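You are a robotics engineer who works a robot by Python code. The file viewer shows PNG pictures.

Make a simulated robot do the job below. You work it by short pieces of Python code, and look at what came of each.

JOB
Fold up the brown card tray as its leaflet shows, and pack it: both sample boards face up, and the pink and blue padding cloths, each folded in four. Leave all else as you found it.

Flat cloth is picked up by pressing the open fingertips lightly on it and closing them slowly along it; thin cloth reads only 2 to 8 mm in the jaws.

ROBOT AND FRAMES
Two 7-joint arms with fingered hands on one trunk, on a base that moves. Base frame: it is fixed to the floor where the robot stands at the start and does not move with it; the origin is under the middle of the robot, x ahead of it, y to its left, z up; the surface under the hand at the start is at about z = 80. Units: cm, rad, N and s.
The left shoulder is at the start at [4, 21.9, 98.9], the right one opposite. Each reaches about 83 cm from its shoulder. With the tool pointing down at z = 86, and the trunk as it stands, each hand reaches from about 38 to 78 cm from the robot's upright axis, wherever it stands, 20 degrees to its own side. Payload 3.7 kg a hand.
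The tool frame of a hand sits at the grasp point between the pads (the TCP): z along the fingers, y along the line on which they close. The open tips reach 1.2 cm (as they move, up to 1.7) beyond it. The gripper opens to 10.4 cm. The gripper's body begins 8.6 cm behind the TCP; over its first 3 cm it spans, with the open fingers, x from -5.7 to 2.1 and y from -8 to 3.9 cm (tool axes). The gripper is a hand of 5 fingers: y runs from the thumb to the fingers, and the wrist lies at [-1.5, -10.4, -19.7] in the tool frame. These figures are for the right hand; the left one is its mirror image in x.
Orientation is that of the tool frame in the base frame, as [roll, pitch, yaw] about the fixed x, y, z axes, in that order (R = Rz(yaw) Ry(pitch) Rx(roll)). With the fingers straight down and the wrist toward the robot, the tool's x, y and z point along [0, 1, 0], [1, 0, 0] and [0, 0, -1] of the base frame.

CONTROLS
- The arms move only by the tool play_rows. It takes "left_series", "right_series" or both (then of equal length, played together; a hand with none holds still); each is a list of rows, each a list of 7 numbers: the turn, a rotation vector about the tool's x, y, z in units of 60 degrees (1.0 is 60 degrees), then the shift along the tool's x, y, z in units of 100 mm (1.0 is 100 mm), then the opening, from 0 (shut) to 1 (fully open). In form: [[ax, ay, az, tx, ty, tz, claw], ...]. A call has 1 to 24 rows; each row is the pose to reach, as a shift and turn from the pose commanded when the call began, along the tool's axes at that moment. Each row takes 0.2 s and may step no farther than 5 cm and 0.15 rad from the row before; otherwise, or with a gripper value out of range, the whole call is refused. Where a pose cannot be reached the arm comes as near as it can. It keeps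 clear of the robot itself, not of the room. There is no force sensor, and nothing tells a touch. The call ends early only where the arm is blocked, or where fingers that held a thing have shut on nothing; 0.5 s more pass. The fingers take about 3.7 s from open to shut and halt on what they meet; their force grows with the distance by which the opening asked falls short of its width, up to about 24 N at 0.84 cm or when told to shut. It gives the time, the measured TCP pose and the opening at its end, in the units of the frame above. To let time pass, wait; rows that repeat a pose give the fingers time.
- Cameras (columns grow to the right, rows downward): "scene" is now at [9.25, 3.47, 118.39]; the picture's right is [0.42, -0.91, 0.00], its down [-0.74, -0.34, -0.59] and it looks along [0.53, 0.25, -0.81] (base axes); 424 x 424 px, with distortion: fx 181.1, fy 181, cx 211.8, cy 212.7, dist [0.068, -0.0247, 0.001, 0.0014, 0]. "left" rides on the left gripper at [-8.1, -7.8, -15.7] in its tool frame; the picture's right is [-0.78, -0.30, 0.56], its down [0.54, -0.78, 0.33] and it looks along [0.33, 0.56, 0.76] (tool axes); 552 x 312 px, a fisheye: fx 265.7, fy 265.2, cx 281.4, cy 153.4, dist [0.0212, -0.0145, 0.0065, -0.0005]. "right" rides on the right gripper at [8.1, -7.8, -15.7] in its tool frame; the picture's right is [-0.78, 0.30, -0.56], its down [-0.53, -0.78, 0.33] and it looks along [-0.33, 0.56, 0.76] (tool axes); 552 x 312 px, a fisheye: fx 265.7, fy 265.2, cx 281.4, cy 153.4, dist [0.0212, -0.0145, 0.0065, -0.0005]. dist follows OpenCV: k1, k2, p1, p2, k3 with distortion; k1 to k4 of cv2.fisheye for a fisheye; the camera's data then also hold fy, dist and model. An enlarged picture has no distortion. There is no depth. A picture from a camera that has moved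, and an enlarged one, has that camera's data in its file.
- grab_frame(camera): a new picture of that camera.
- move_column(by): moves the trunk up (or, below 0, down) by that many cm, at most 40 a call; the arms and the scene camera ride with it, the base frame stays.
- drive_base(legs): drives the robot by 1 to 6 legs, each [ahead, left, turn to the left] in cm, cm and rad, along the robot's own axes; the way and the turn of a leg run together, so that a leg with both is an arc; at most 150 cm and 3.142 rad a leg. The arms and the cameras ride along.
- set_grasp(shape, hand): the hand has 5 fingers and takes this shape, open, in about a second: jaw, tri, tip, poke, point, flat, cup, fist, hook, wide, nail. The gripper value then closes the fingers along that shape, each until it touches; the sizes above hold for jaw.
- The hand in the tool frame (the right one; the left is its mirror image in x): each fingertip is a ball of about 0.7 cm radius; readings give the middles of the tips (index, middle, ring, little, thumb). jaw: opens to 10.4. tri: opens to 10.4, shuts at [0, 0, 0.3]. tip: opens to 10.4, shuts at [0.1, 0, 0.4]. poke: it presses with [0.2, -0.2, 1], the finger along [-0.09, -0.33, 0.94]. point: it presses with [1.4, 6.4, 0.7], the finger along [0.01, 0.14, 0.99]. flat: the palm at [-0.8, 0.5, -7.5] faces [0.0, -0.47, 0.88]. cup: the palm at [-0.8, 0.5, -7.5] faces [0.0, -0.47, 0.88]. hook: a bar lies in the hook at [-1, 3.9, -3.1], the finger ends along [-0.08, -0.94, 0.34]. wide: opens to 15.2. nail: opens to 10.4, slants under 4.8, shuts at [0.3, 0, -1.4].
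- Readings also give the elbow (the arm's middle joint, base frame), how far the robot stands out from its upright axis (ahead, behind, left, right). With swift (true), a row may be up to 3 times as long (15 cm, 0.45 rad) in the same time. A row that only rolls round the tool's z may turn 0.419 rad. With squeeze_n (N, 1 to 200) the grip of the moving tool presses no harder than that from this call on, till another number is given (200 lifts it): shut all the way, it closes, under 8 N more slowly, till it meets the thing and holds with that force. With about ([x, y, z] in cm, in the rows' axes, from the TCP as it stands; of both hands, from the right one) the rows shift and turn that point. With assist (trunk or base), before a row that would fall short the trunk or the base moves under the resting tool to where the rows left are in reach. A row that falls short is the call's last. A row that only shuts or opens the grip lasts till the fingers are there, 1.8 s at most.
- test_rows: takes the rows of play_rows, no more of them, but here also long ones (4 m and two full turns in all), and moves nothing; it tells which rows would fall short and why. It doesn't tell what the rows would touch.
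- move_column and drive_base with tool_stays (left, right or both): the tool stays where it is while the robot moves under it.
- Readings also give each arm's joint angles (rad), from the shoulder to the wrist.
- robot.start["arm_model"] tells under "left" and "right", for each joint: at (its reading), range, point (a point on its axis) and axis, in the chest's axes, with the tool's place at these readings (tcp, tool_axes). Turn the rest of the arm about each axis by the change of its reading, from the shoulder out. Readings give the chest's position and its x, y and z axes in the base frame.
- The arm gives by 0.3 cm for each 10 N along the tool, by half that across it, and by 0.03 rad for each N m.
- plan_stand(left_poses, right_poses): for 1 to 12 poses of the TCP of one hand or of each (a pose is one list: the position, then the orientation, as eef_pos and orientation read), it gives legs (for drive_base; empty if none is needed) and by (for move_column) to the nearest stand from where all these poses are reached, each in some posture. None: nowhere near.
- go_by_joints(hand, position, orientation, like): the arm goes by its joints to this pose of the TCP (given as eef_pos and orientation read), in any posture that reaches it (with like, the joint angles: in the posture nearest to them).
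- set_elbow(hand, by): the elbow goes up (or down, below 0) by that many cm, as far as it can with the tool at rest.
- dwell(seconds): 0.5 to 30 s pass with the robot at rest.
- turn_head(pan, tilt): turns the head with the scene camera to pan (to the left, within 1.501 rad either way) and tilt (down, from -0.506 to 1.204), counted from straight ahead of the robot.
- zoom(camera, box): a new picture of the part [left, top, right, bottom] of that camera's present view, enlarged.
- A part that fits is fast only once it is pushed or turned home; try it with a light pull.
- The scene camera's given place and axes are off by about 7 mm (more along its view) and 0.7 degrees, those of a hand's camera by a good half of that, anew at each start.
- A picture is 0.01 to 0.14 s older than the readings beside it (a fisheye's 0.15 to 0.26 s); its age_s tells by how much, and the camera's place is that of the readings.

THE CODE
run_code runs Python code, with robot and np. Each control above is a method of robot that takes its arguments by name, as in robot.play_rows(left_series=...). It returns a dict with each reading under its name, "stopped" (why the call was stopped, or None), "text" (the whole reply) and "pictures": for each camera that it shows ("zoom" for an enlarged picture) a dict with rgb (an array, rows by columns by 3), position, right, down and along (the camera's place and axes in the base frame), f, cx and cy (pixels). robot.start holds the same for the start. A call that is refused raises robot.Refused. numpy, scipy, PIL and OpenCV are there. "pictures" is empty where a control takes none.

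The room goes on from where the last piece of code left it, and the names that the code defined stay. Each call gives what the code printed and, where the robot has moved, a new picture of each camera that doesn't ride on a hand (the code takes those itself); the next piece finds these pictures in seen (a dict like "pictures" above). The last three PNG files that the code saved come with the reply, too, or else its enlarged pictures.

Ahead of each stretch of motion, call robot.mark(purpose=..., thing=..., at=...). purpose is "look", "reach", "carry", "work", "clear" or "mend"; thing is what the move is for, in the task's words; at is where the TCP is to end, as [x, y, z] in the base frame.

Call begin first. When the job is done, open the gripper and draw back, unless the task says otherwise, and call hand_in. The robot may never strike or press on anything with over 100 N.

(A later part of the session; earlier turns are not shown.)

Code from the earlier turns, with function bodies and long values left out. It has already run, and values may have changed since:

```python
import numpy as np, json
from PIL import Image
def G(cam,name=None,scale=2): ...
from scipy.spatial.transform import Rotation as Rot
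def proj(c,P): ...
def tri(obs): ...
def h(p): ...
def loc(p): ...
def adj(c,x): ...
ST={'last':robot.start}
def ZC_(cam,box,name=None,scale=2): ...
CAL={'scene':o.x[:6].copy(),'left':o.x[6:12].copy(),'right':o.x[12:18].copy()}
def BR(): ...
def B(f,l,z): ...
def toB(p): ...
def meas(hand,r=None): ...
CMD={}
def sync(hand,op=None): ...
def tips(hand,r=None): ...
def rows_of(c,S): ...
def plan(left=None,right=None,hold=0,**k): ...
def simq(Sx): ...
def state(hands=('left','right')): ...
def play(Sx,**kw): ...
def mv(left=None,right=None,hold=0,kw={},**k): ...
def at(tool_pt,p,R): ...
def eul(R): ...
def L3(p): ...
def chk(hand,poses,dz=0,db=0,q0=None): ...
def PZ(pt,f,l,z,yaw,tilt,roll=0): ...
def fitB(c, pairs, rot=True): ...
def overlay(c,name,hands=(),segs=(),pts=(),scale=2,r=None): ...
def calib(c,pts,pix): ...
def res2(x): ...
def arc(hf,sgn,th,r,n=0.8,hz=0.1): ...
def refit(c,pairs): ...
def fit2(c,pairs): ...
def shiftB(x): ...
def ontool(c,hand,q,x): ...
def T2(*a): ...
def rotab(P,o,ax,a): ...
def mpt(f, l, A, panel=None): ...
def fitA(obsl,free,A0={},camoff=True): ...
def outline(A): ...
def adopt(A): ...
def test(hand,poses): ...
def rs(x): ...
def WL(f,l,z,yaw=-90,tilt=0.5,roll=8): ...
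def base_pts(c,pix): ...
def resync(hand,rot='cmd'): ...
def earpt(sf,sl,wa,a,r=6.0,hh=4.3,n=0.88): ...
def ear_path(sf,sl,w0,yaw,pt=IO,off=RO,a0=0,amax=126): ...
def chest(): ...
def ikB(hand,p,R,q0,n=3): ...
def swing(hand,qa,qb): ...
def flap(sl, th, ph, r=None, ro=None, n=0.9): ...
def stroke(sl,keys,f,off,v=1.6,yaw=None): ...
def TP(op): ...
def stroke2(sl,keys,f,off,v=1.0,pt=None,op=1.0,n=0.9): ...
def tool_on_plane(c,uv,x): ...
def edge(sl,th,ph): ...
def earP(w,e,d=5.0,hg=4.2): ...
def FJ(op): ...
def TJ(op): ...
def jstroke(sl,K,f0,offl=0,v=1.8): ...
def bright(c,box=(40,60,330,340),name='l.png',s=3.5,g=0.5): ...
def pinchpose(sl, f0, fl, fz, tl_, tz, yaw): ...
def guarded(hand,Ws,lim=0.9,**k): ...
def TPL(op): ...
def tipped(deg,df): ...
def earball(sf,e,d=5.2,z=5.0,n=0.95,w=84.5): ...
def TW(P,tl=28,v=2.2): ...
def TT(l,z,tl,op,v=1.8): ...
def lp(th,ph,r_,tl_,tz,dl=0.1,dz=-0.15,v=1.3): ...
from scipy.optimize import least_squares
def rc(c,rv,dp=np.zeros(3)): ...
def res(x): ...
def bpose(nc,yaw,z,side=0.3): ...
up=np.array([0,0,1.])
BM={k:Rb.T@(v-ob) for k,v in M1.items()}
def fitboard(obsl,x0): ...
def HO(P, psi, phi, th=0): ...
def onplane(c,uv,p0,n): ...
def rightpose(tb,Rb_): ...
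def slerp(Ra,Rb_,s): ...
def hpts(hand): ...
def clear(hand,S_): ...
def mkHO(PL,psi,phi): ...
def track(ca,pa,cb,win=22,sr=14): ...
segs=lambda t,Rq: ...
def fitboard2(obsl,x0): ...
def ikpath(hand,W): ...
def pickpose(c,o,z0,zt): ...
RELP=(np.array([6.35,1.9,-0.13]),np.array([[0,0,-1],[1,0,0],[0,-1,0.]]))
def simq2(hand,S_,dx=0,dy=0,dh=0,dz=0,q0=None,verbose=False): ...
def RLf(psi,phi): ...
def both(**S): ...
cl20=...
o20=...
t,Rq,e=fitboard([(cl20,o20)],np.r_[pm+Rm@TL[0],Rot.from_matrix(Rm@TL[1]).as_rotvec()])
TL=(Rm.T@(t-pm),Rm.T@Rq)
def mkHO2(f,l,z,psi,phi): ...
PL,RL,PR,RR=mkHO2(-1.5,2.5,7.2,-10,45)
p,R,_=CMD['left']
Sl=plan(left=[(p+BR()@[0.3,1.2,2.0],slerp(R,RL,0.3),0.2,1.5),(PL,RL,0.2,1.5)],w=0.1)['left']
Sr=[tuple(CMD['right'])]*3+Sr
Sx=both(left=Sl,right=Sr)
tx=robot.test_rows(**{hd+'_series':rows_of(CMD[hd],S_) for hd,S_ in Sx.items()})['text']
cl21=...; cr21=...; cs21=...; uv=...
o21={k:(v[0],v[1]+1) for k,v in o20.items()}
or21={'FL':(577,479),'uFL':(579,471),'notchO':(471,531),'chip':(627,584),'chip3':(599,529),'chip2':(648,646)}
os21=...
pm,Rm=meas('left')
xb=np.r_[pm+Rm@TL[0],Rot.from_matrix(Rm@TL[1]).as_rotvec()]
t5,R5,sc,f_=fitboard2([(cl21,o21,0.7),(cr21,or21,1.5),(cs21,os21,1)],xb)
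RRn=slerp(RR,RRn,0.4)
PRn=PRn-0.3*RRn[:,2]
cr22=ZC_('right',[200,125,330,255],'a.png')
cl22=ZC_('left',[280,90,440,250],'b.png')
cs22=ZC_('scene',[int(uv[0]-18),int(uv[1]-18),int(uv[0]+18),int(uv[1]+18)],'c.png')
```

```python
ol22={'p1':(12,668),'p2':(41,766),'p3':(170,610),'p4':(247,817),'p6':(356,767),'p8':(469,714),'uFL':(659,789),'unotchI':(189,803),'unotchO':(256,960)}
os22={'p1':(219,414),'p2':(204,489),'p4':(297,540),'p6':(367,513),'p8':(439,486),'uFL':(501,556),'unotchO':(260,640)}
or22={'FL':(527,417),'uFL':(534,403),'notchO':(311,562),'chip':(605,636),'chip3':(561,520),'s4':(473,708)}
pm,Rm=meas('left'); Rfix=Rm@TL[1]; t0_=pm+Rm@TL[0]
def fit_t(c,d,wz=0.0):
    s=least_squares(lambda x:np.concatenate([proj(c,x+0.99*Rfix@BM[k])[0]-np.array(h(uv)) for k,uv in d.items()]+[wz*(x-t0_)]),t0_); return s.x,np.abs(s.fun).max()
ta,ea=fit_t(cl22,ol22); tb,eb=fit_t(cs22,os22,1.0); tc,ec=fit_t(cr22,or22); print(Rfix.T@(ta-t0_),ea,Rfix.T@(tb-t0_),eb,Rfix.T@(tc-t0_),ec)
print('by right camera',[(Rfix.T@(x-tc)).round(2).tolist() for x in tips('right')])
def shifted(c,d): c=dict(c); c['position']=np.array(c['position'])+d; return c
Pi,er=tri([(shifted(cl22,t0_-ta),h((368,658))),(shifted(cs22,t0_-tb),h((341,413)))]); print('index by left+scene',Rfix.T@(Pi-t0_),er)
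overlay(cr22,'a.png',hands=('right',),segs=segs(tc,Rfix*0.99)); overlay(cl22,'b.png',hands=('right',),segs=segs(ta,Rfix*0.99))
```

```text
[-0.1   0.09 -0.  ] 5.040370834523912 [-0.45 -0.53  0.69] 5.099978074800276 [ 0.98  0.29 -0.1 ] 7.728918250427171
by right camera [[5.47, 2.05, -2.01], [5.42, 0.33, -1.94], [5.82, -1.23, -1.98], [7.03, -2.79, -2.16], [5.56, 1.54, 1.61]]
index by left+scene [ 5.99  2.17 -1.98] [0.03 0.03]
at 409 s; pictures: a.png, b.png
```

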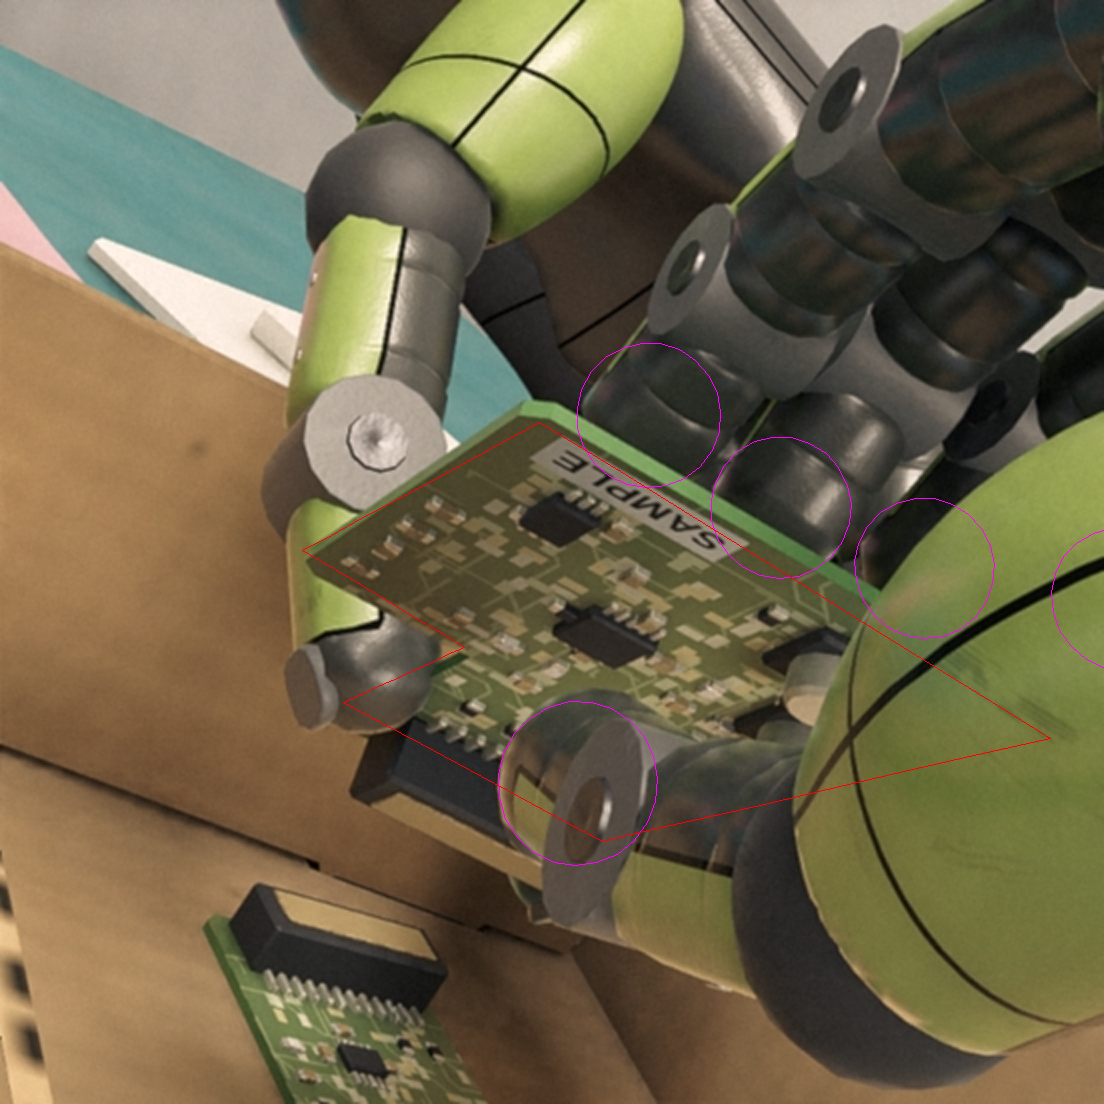

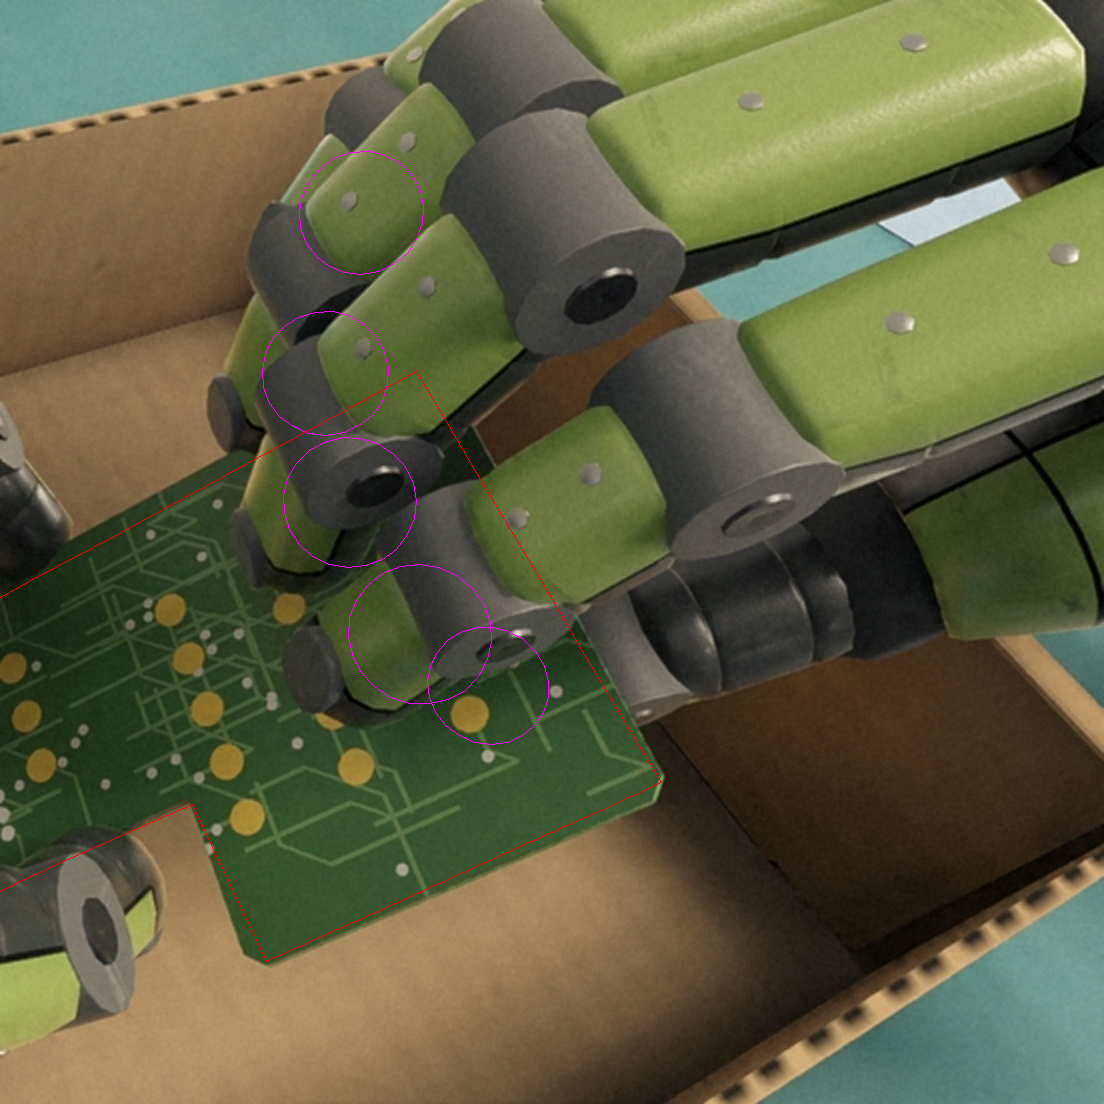

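```python
p,R,_=CMD['right']
ok=play({'right':[(p,R,0.0),(p,R,0.0)]},squeeze_n=15); state()
cr23=ZC_('right',[200,125,330,255],'a.png')
cl23=ZC_('left',[250,100,420,270],'b.png')
```

```text
STOPPED stopped in row 2 (left hand): the held thing left the tool; the commanded pose is now the measured one
t: 411.0
left_eef_pos: [37.94, 21.2, 86.92]
left_orientation: [-3.139, 0.785, 1.077]
left_width: 2.61
left_shape: jaw
left_fingertips: [[-0.48, 1.37, 0.21], [0.98, 1.88, 0.37], [2.82, 1.65, -0.03], [4.18, 1.72, -1.17], [-0.07, -1.32, 0.04]]
left_joint angles: [0.771, 0.754, -1.196, 1.819, 0.761, -0.548, 1.293]
left_elbow: [28.69, 67.8, 103.01]
right_eef_pos: [34.58, 18.25, 90.0]
right_orientation: [2.244, -0.022, 2.619]
right_width: 0.0
right_shape: jaw
right_fingertips: [[0.68, 0.47, 0.38], [-1.12, 0.27, 0.33], [-2.68, 0.11, 0.0], [-4.24, 0.17, -1.16], [-0.02, -0.75, 0.2]]
right_joint angles: [0.513, 0.487, -0.684, 1.415, 2.213, -0.963, -1.531]
right_elbow: [-4.4, -2.8, 95.8]
right joints allow a turn about the tool's z of: [0.698, -2.094]
trunk travel left (down, up): [-43.7, 3.5]
robot x, y, heading: [-7.77, 37.87, -0.416]
stands out: [55.0, 32.0, 50.0, 44.0]
chest position: [-7.7, 37.56, 119.93]
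chest axes: [[0.9166, -0.3998, -0.0022], [0.3998, 0.9166, -0.0002], [0.0021, -0.0007, 1.0]]
head pan, tilt: [0.002, 0.848]
stopped in row 2 (left hand): the held thing left the tool; the commanded pose is now the measured one
left t 411.0 B [-1.55  2.53  7.2 ] dev [-0.05  0.03  0.  ] rot [0.04 0.1  0.07] w 2.61 q [ 0.77  0.75 -1.2   1.82  0.76 -0.55  1.29]
   tips tool [[-0.48, 1.37, 0.21], [0.98, 1.88, 0.37], [2.82, 1.65, -0.03], [-0.07, -1.32, 0.04]] B [[-0.28, 1.81, 7.39], [0.38, 2.63, 6.24], [-2.86, 2.68, 7.22]]
right t 411.0 B [-3.8  -1.33 10.28] dev [0. 0. 0.] rot [0. 0. 0.] w 0.0 q [ 0.51  0.49 -0.68  1.42  2.21 -0.96 -1.53]
   tips tool [[0.68, 0.47, 0.38], [-1.12, 0.27, 0.33], [-2.68, 0.11, 0.0], [-0.02, -0.75, 0.2]] B [[-4.34, -0.62, 10.43], [-2.62, -1.14, 10.26], [-3.86, -1.64, 9.57]]
at 411 s; pictures: scene, a.png, b.png
```

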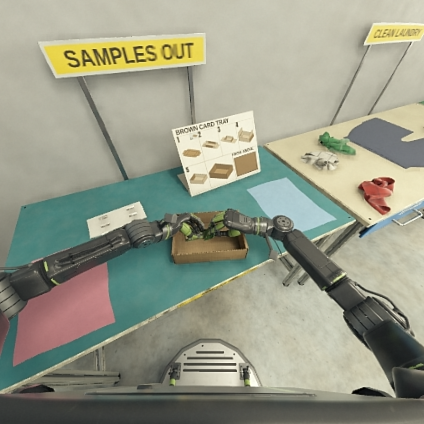

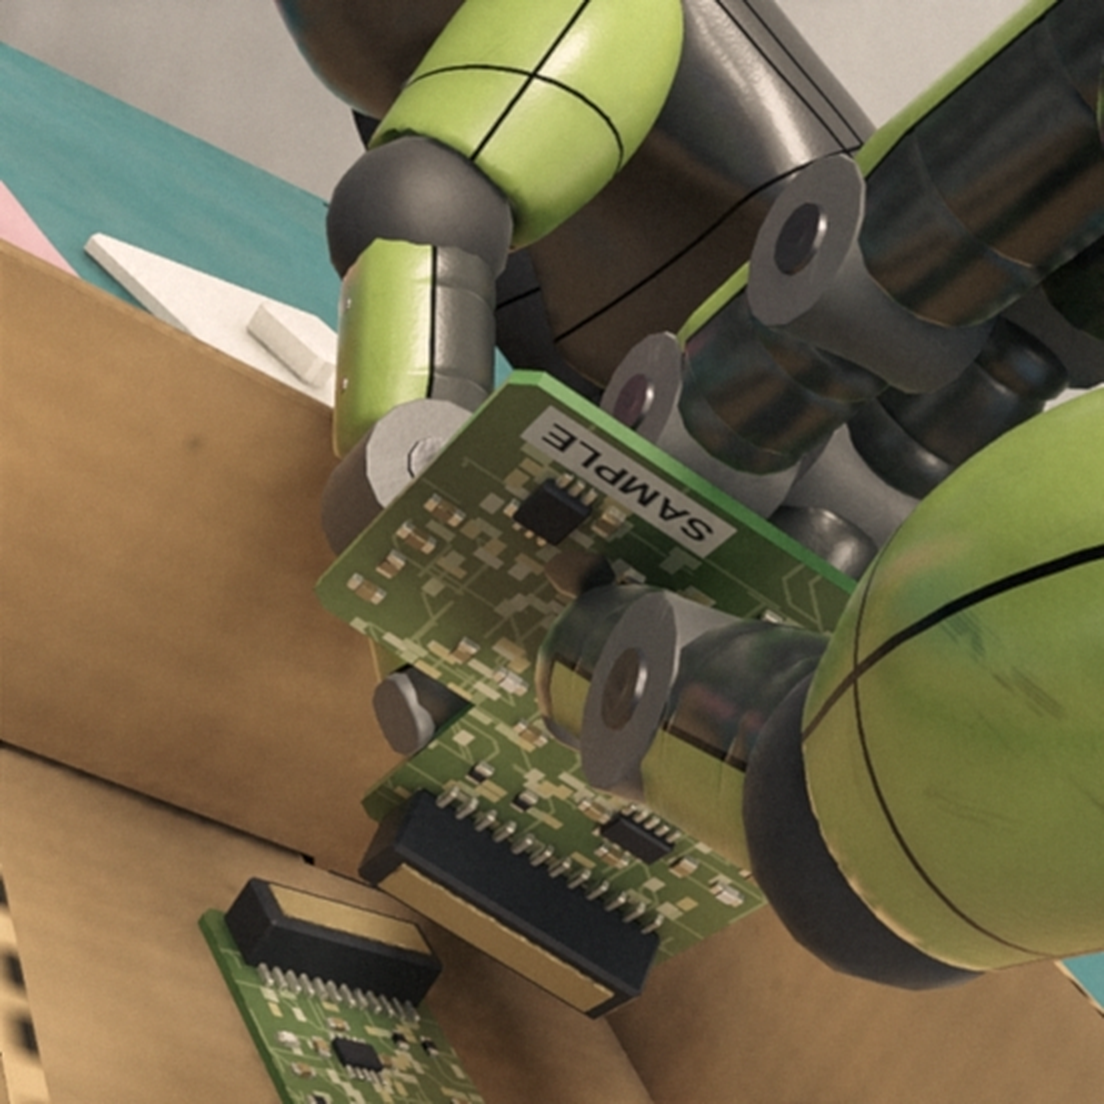

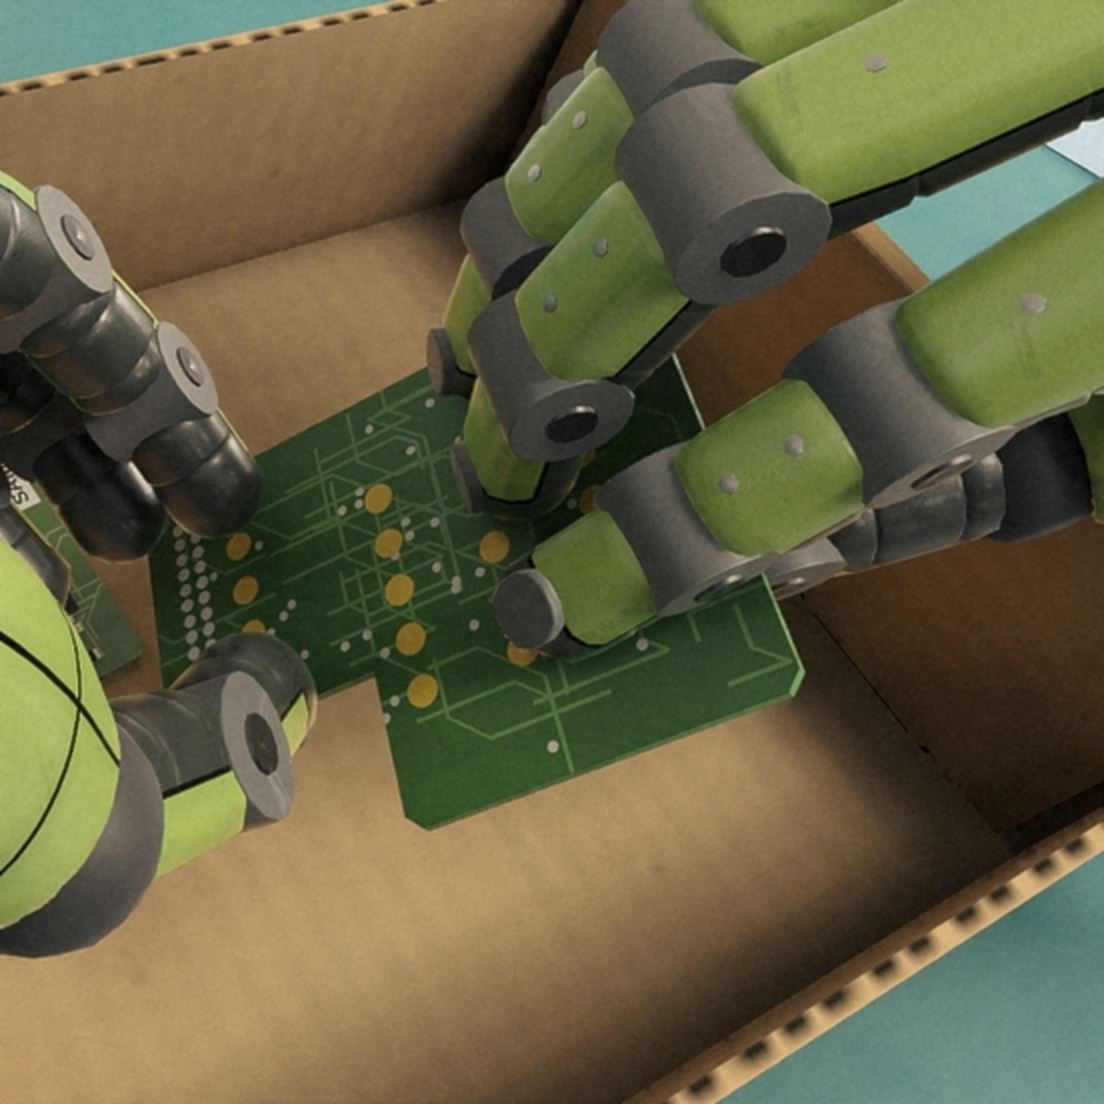

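```python
sync('left',0.25); resync('left',rot='meas'); resync('right',rot='meas'); CMD['right'][2]=0.0
p,R,_=CMD['left']
parkL=(B(-3,27,17),RLf(-35,20),0.6)
robot.mark(purpose='clear',thing='sample board 2: left hand leaves it to the right',at=[float(a) for a in parkL[0]])
Sl=plan(left=[(p-2.0*R[:,2],R,0.3,1.0),(p-6*R[:,2]+1*up,R,0.4,2.5),(B(-2,17,16),RLf(-25,30),0.55),parkL],do=0.055)
tx=robot.test_rows(left_series=rows_of(CMD['left'],Sl['left']))['text']; print(tx[:30])
ok=play(Sl); state()
cr24=ZC_('right',[200,125,330,255],'a.png')
cs24=ZC_('scene',[int(uv[0]-24),int(uv[1]-20),int(uv[0]+20),int(uv[1]+24)],'b.png')
```

```text
left resync [ 0.03 -0.07 -0.03]
right resync [-0.08 -0.01 -0.04]
every row is in reach
left fin
left t 414.0 B [-3.08 27.01 17.04] dev [-0.08  0.01  0.04] rot [-0.31 -0.15  0.19] w 6.23 q [ 1.06  1.31 -1.13  1.84  1.8  -0.9  -0.04]
   tips tool [[-0.58, 3.79, 0.36], [1.11, 3.82, 0.41], [2.84, 3.81, -0.01], [-0.05, -3.85, 0.28]] B [[-0.35, 24.3, 16.92], [0.57, 25.57, 16.29], [-6.32, 29.09, 16.77]]
right t 414.0 B [-3.82 -1.19 10.3 ] dev [0.05 0.15 0.06] rot [0.02 0.11 0.17] w 0.0 q [ 0.52  0.48 -0.68  1.41  2.21 -0.97 -1.53]
   tips tool [[0.2, 0.33, 0.42], [-1.12, 0.27, 0.33], [-2.7, 0.09, 0.03], [-0.13, -0.69, 0.21]] B [[-3.92, -0.63, 10.3], [-2.64, -1.0, 10.28], [-3.76, -1.48, 9.63]]
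at 414 s; pictures: scene, a.png, b.png
```

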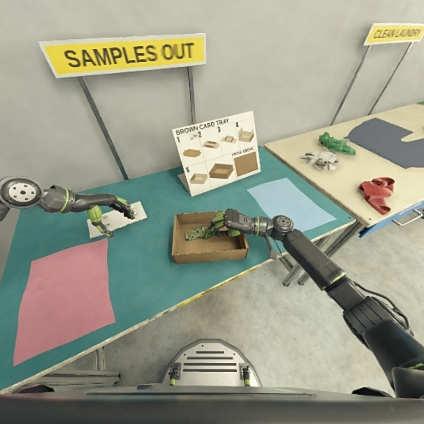

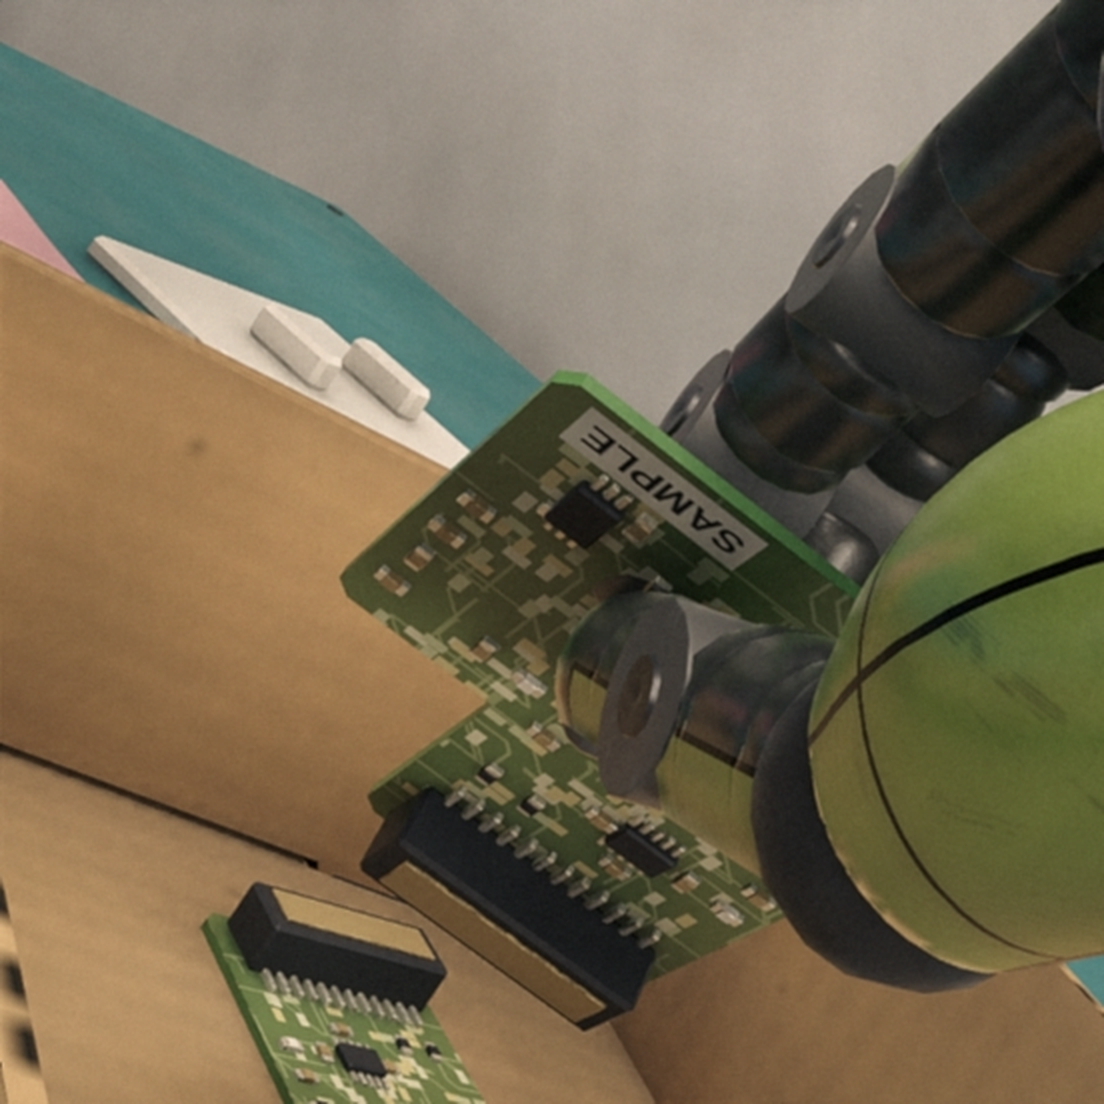

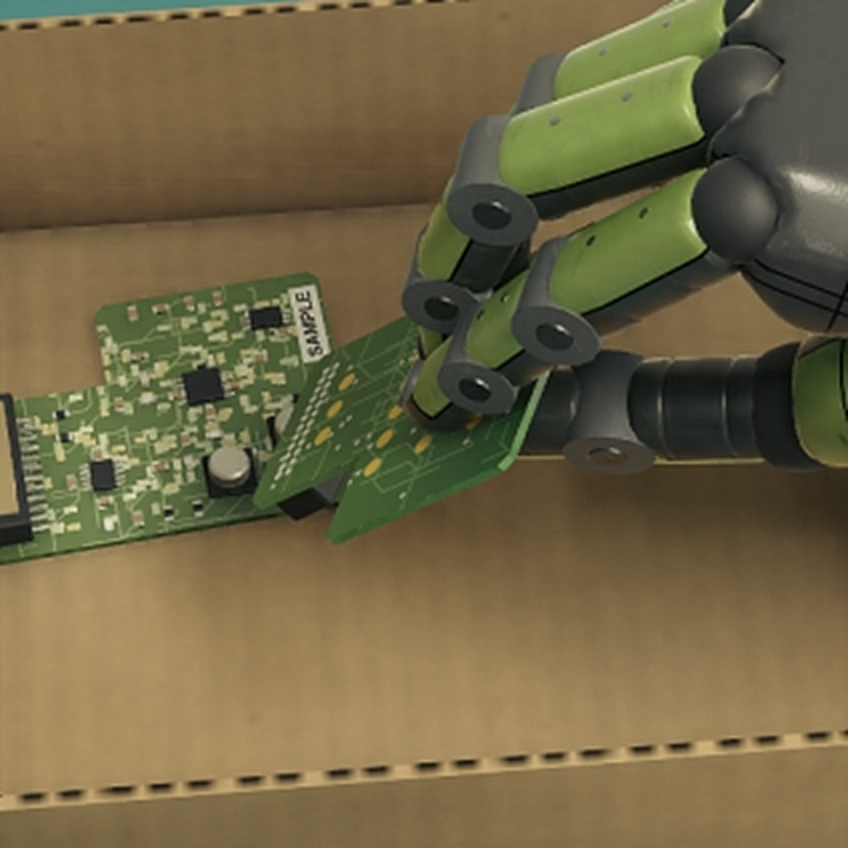

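```python
or24={'FL':(566,384),'uFL':(570,373),'notchO':(346,585),'chip3':(585,514),'chip2':(643,851),'s4':(491,773),'NL':(373,806),'notchI':(484,707)}
os24={'p1':(347,382),'p2':(322,436),'p4':(372,467),'p6':(423,444),'uFL':(502,464),'unotchO':(331,538),'uNL':(257,502)}
pm,Rm=meas('right')
t6,R6,e=fitboard([(cr24,or24)],np.r_[t5,Rot.from_matrix(R5).as_rotvec()]); print(Rm.T@(t6-pm),Rm.T@R6,e)
t7,R7,e=fitboard([(cs24,os24)],np.r_[t6,Rot.from_matrix(R6).as_rotvec()]); print(Rm.T@(t7-pm),Rm.T@R7,e)
TR=(Rm.T@(t6-pm),Rm.T@R6)
for k in ('NR','NL','FR','FL'): print(k,TR[0]+TR[1]@BM[k])
print([ (TR[1].T@(np.array(x)-TR[0])).round(2).tolist() for x in ST['last']['right_fingertips']])
```

```text
[-2.65 -1.17  6.41] [[ 0.09  0.98  0.17]
 [ 0.17  0.16 -0.97]
 [-0.98  0.12 -0.15]] 4.02691310924132
[-2.69 -1.85  6.54] [[ 0.09  0.98  0.17]
 [ 0.16  0.16 -0.98]
 [-0.98  0.12 -0.14]] 0.8312216202284333
NR [-4.34 -1.45  6.26]
NL [-0.72 -0.86  6.63]
FR [-3.61 -0.15 -1.48]
FL [ 2.04  0.78 -0.92]
[[6.39, 2.32, -0.08], [6.35, 1.01, -0.24], [6.47, -0.61, -0.3], [7.51, -2.24, -0.47], [6.4, 1.81, 0.89]]
at 414 s; pictures: none, as the robot has not moved
```

```python
def lean(al,f0,l0,z0):
    a=np.radians(al); Rb_=BR()@np.array([[0,np.sin(a),np.cos(a)],[-1,0,0],[0,-np.cos(a),np.sin(a)]]).T
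    R=Rb_@TR[1].T; return B(f0,l0,z0)-R@TR[0],R
L0=lean(0,-3.2,1.5,2.8); L1=lean(30,-3.2,0.7,1.4); L2=lean(34,-3.2,0.6,0.42)
print(toB(L2[0]),BR().T@L2[1])
Wr=[(L0[0],L0[1],0.0),(L1[0],L1[1],0.0,1.5),(L2[0],L2[1],0.0,0.6)]
def FP(l,z,op,tilt,f=-4.9): 
    p_,R_=PZ(FJ(op),f,l,z,90,tilt); return (p_,R_,op)
Wo=[FP(6.45,4.2,0.3,-18),FP(7.85,2.7,0.6,-12),FP(8.7,1.5,0.85,-6),FP(9.55,1.35,0.92,-4)]
Sx=plan(right=Wr,w=0.11); So=plan(right=Wr+Wo,w=0.11,do=0.055); simq(So)
print([round(float(min(toB(p_+R_@(TR[0]+TR[1]@(BM[k]+d)))[2] for k,d in (('NR',0),('NL',0),('g3',0)))),1) for p_,R_,_ in Sx['right']])
tx=robot.test_rows(right_series=rows_of(CMD['right'],Sx['right']+[w_[:3] for w_ in Wo]))['text']; print(tx[:200])
if tx.startswith('every'):
    robot.mark(purpose='mend',thing='sample board 2: lay it face up in the tray',at=[float(a) for a in L2[0]])
    ok=play(Sx); state(('right',))
    cr25=ZC_('right',[160,100,340,280],'a.png')
    cs25=ZC_('scene',[165,205,225,265],'b.png')
```

```text
[-5.22  4.14  6.15] [[-0.98 -0.16 -0.12]
 [-0.09  0.9  -0.43]
 [ 0.17 -0.41 -0.9 ]]
right 32 min margin 0.38 at 14 [ 1.03  0.27 -1.33  1.35  1.42 -1.08 -0.73]
[4.4, 4.1, 3.9, 3.6, 3.4, 3.1, 2.9, 2.7, 2.3, 1.9, 1.7, 1.5, 1.3, 0.8, 0.4]
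every row is in reach
right fingertips at the last pose, as now bent (base frame): [[35.2, 24.2, 81.4], [36.4, 23.7, 81.5], [37.9, 22.9, 81.9], [39.3, 22.6, 83.0], [35.2, 23.1, 81.7]]
right t 418.0 B [-5.19  4.16  6.2 ] dev [0.03 0.02 0.05] rot [-0.04  0.19  0.03] w 0.0 q [ 1.24  0.02 -1.44  1.08  1.5  -1.47 -0.7 ]
   tips tool [[0.45, 0.35, 0.45], [-1.12, 0.27, 0.33], [-2.65, 0.15, 0.18], [0.01, -0.82, 0.18]] B [[-5.74, 4.24, 5.73], [-4.18, 4.37, 5.6], [-5.09, 3.34, 6.37]]
at 418 s; pictures: scene, a.png, b.png
```

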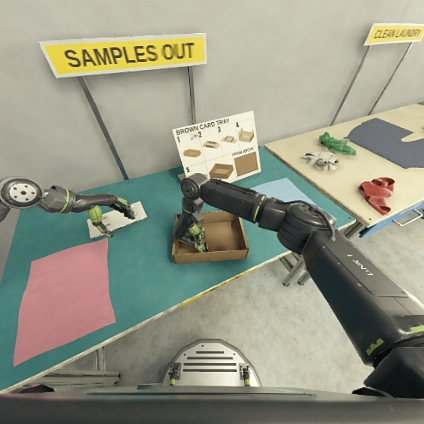

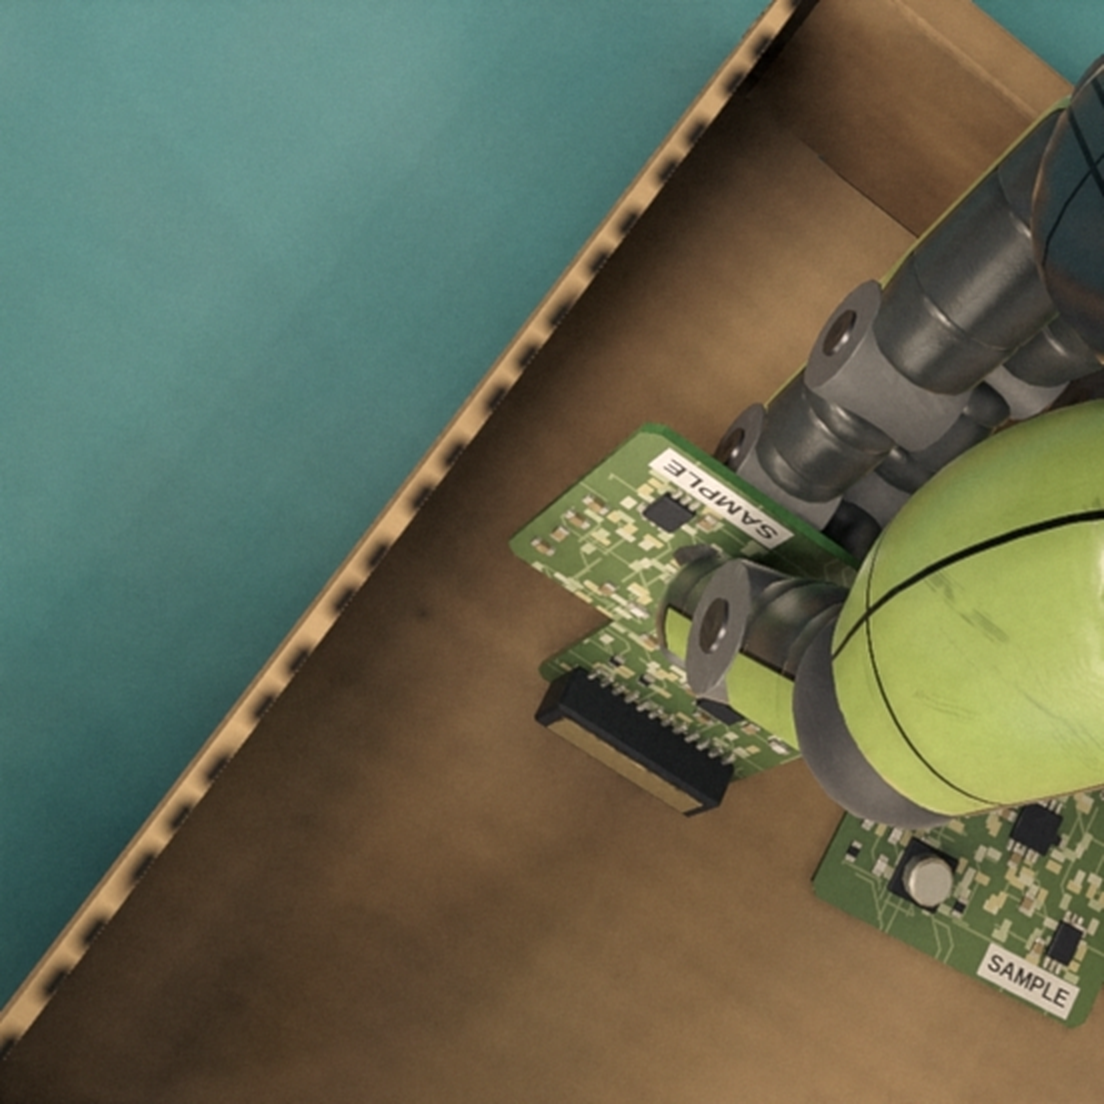

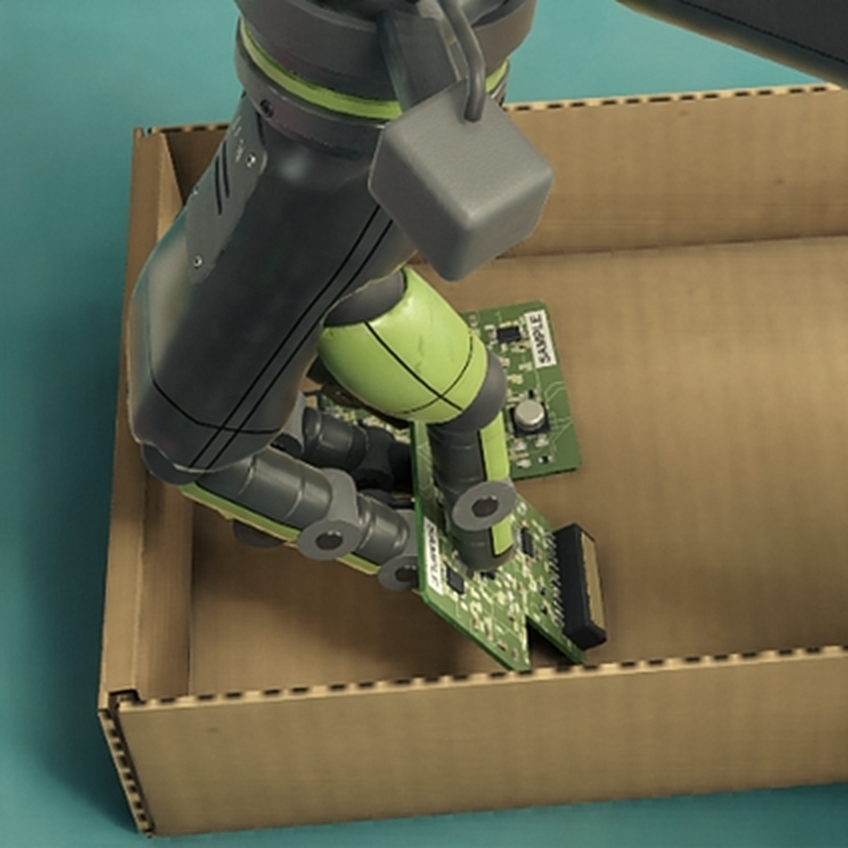

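```python
Sx=plan(right=Wo,w=0.08,do=0.055,v=1.0,hold=1); ok=play(Sx); state(('right',))
cr26=ZC_('right',[160,100,340,280],'a.png')
cs26=ZC_('scene',[165,205,225,265],'b.png')
```

```text
right t 421.9 B [-4.84  4.08  2.16] dev [ 0.06 -0.03  0.05] rot [-0.27  0.11  0.16] w 9.51 q [ 1.05  0.28 -1.36  1.36  1.44 -1.06 -0.72]
   tips tool [[0.58, 5.5, 0.38], [-1.07, 5.52, 0.29], [-2.87, 5.49, -0.02], [0.01, -5.44, 0.27]] B [[-5.43, 9.53, 1.37], [-3.78, 9.56, 1.46], [-4.83, -1.37, 2.3]]
at 422 s; pictures: scene, a.png, b.png
```

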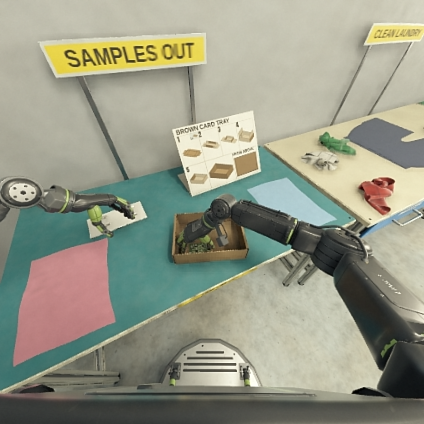

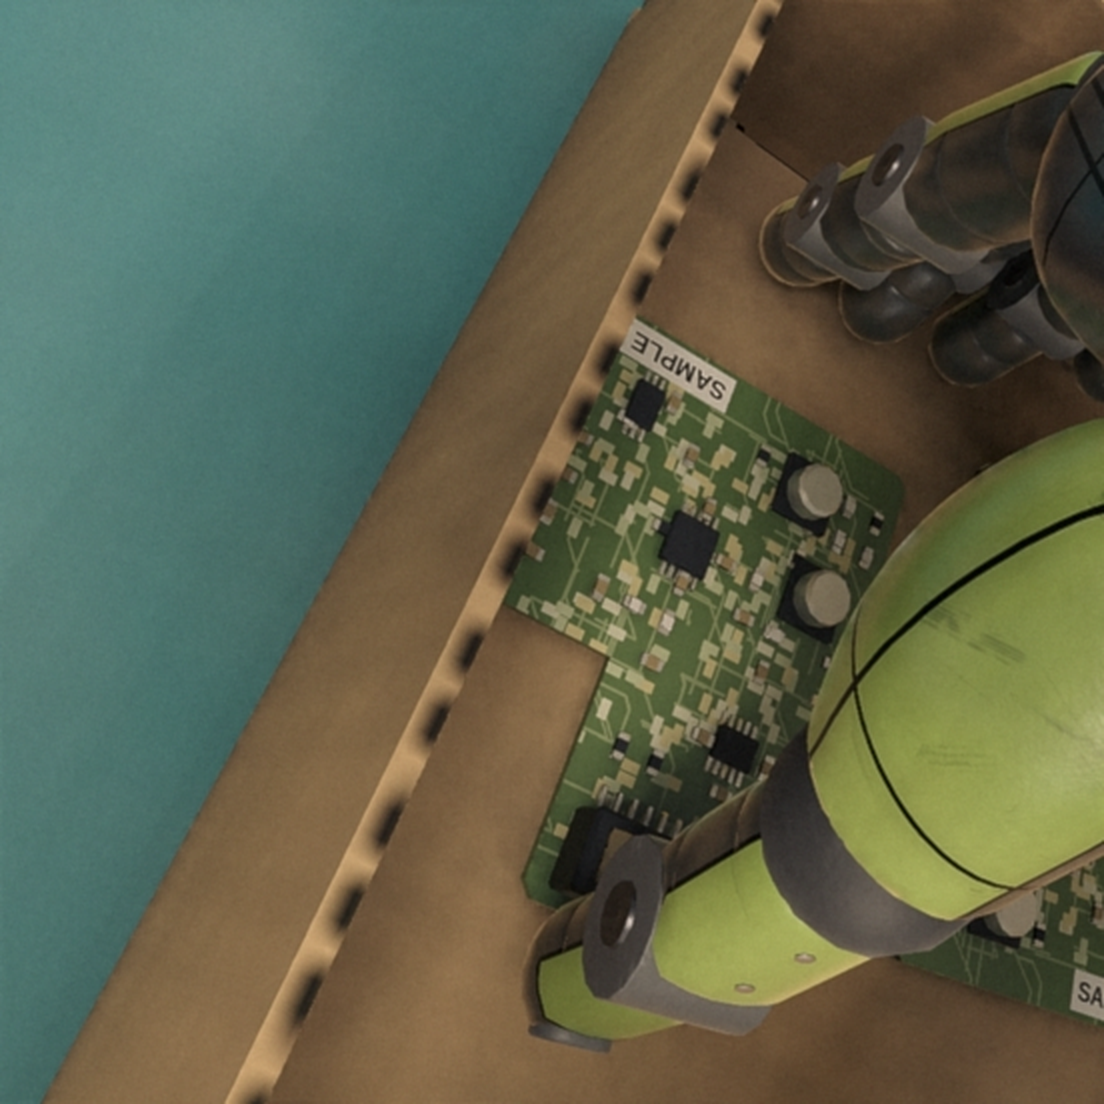

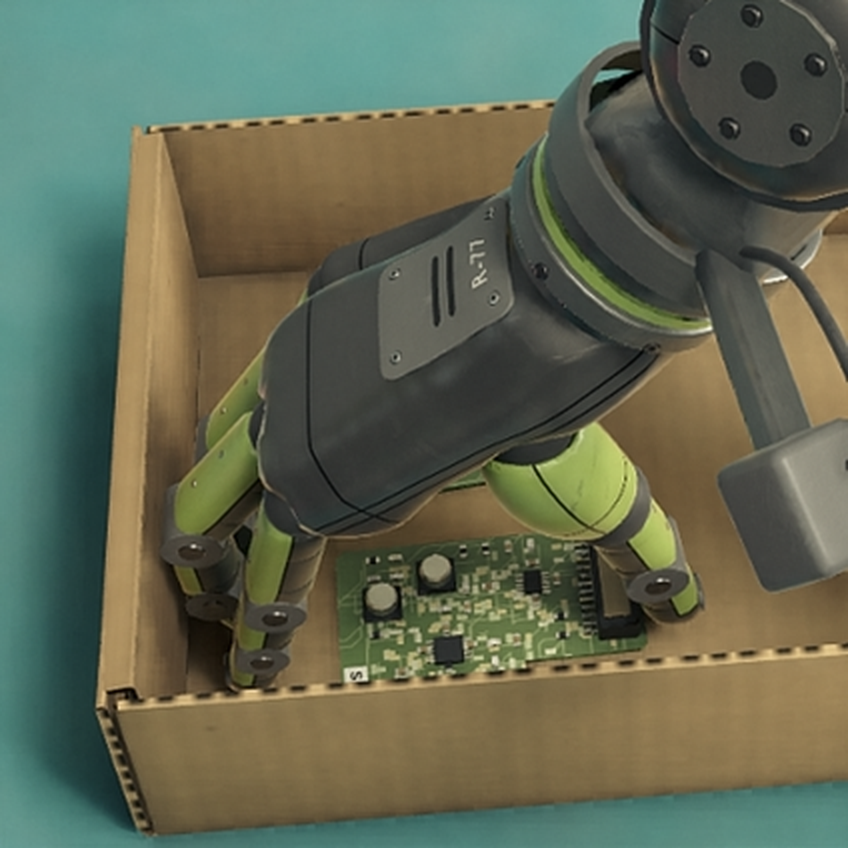

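```python
def TP(l,z,op,tilt,f=-4.2,v=0.8):
    p_,R_=PZ(TJ(op),f,l,z,90,tilt); return (p_,R_,op,v)
W=[TP(-1.9,1.25,0.92,3),TP(0.5,1.25,0.74,9),TP(0.1,2.2,0.74,9),TP(-1.0,10.0,0.8,9,v=3.0)]
robot.mark(purpose='work',thing='sample board 2: slide it level with board 1',at=[float(a) for a in W[1][0]])
ok=mv(right=W,do=0.055)
cr27=ZC_('right',[130,100,340,310],'a.png')
cs27=ZC_('scene',[160,190,255,285],'b.png')
```

```text
right t 424.2 B [-4.15  3.89 11.05] dev [0.05 0.03 0.03] rot [-0.09  0.23 -0.02] w 8.24 q [ 1.08  0.39 -1.21  1.49  1.64 -1.07 -0.78]
   tips tool [[0.61, 4.82, 0.36], [-1.11, 4.89, 0.39], [-2.82, 5.01, 0.04], [-0.02, -4.91, 0.31]] B [[-4.76, 8.71, 11.44], [-3.04, 8.79, 11.42], [-4.14, -0.91, 9.98]]
at 424 s; pictures: scene, a.png, b.png
```

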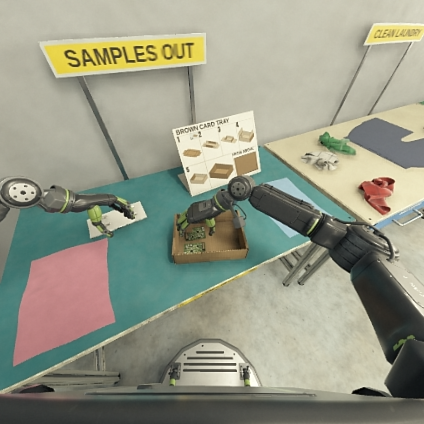

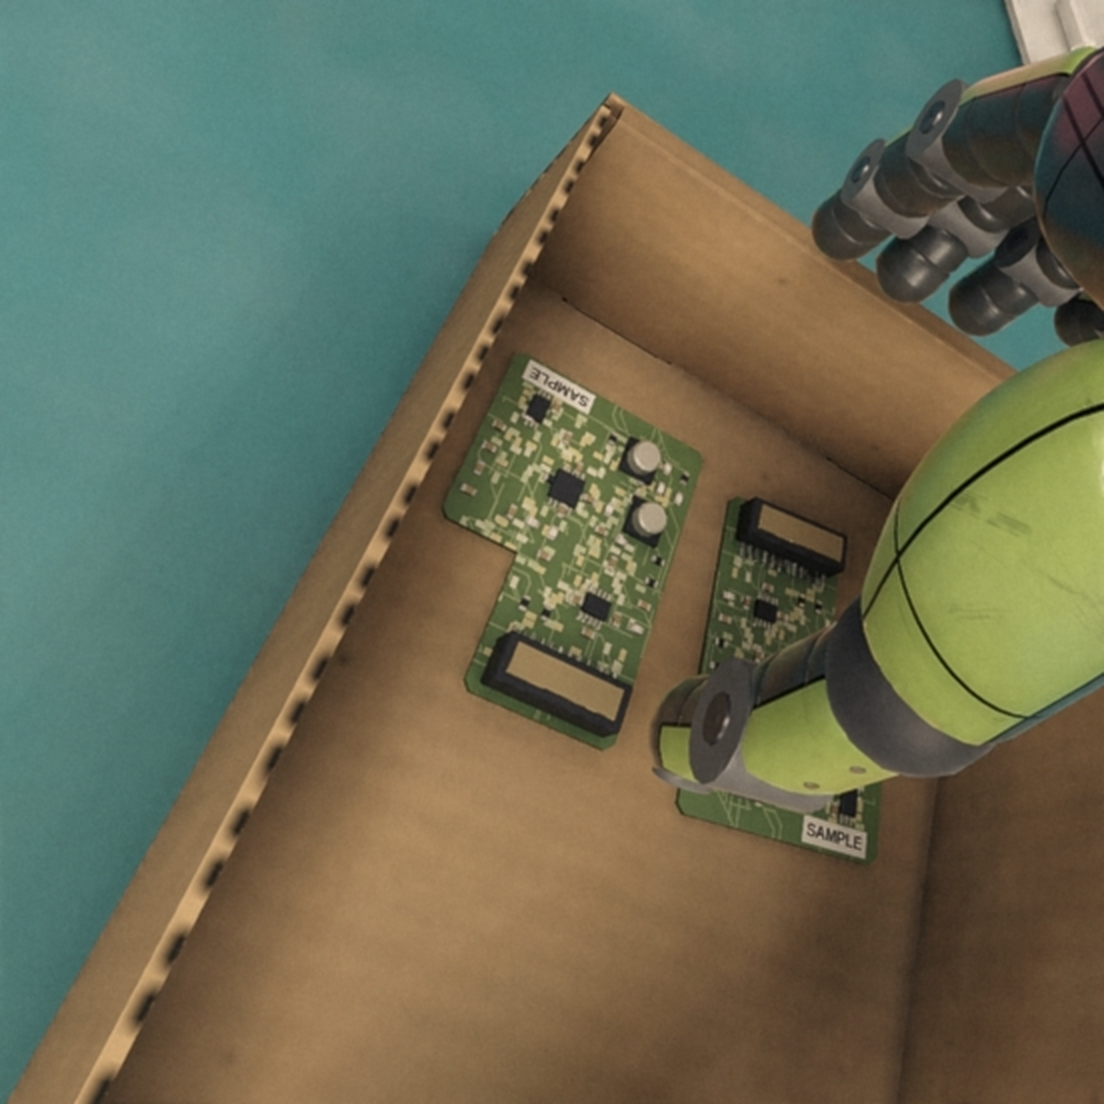

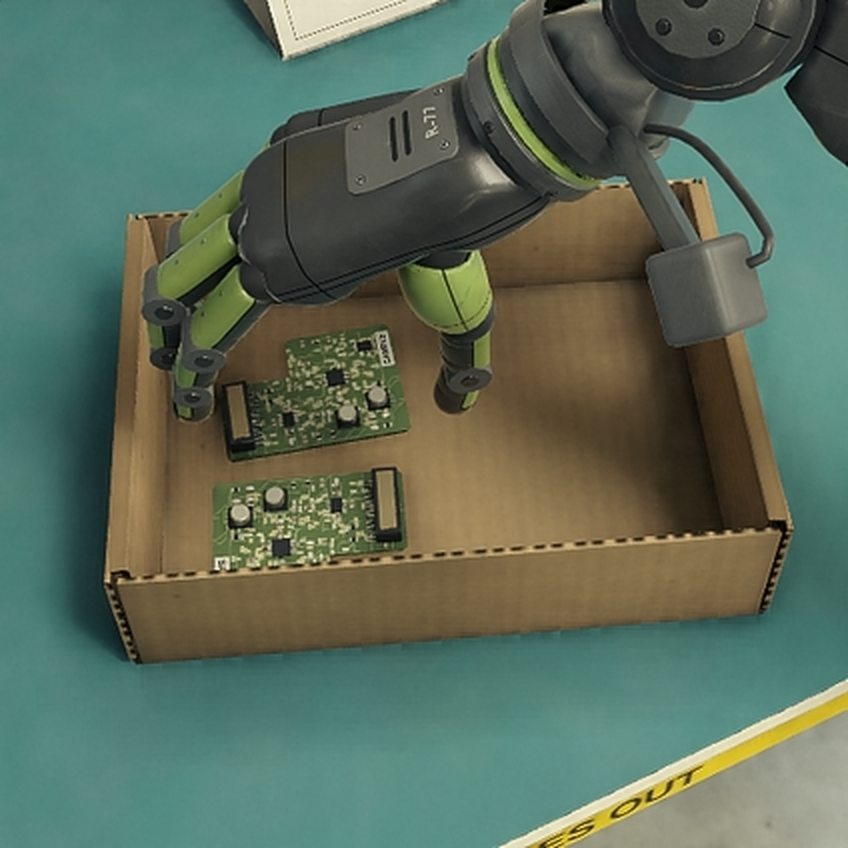

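```python
csP=ZC_('scene',[0,225,150,375],'a.png')
c=adj(G('right'),CAL['right']); crw=c; Image.fromarray(c['rgb']).resize((1104,624),Image.LANCZOS).save('b.png')
c=adj(G('left'),CAL['left']); clw=c; Image.fromarray(c['rgb']).resize((1104,624),Image.LANCZOS).save('c.png')
print(ST['last']['text'][-700:])
```

```text
115.79]
right_eef_pos: [35.9, 23.32, 90.77]
right_orientation: [2.986, -0.004, 2.819]
right_width: 8.24
right_shape: jaw
right_fingertips: [[0.61, 4.82, 0.36], [-1.11, 4.89, 0.39], [-2.82, 5.01, 0.04], [-4.32, 4.96, -1.53], [-0.02, -4.91, 0.31]]
right_joint angles: [1.082, 0.393, -1.208, 1.489, 1.644, -1.068, -0.784]
right_elbow: [7.4, -4.3, 106.5]
right joints allow a turn about the tool's z of: [3.491, -2.269]
trunk travel left (down, up): [-43.7, 3.5]
robot x, y, heading: [-7.77, 37.87, -0.416]
stands out: [54.0, 32.0, 59.0, 40.0]
chest position: [-7.65, 37.72, 119.89]
chest axes: [[0.9166, -0.3998, -0.0022], [0.3998, 0.9166, -0.0015], [0.0026, 0.0004, 1.0]]
head pan, tilt: [0.002, 0.848]
at 424 s; pictures: a.png, b.png, c.png
```

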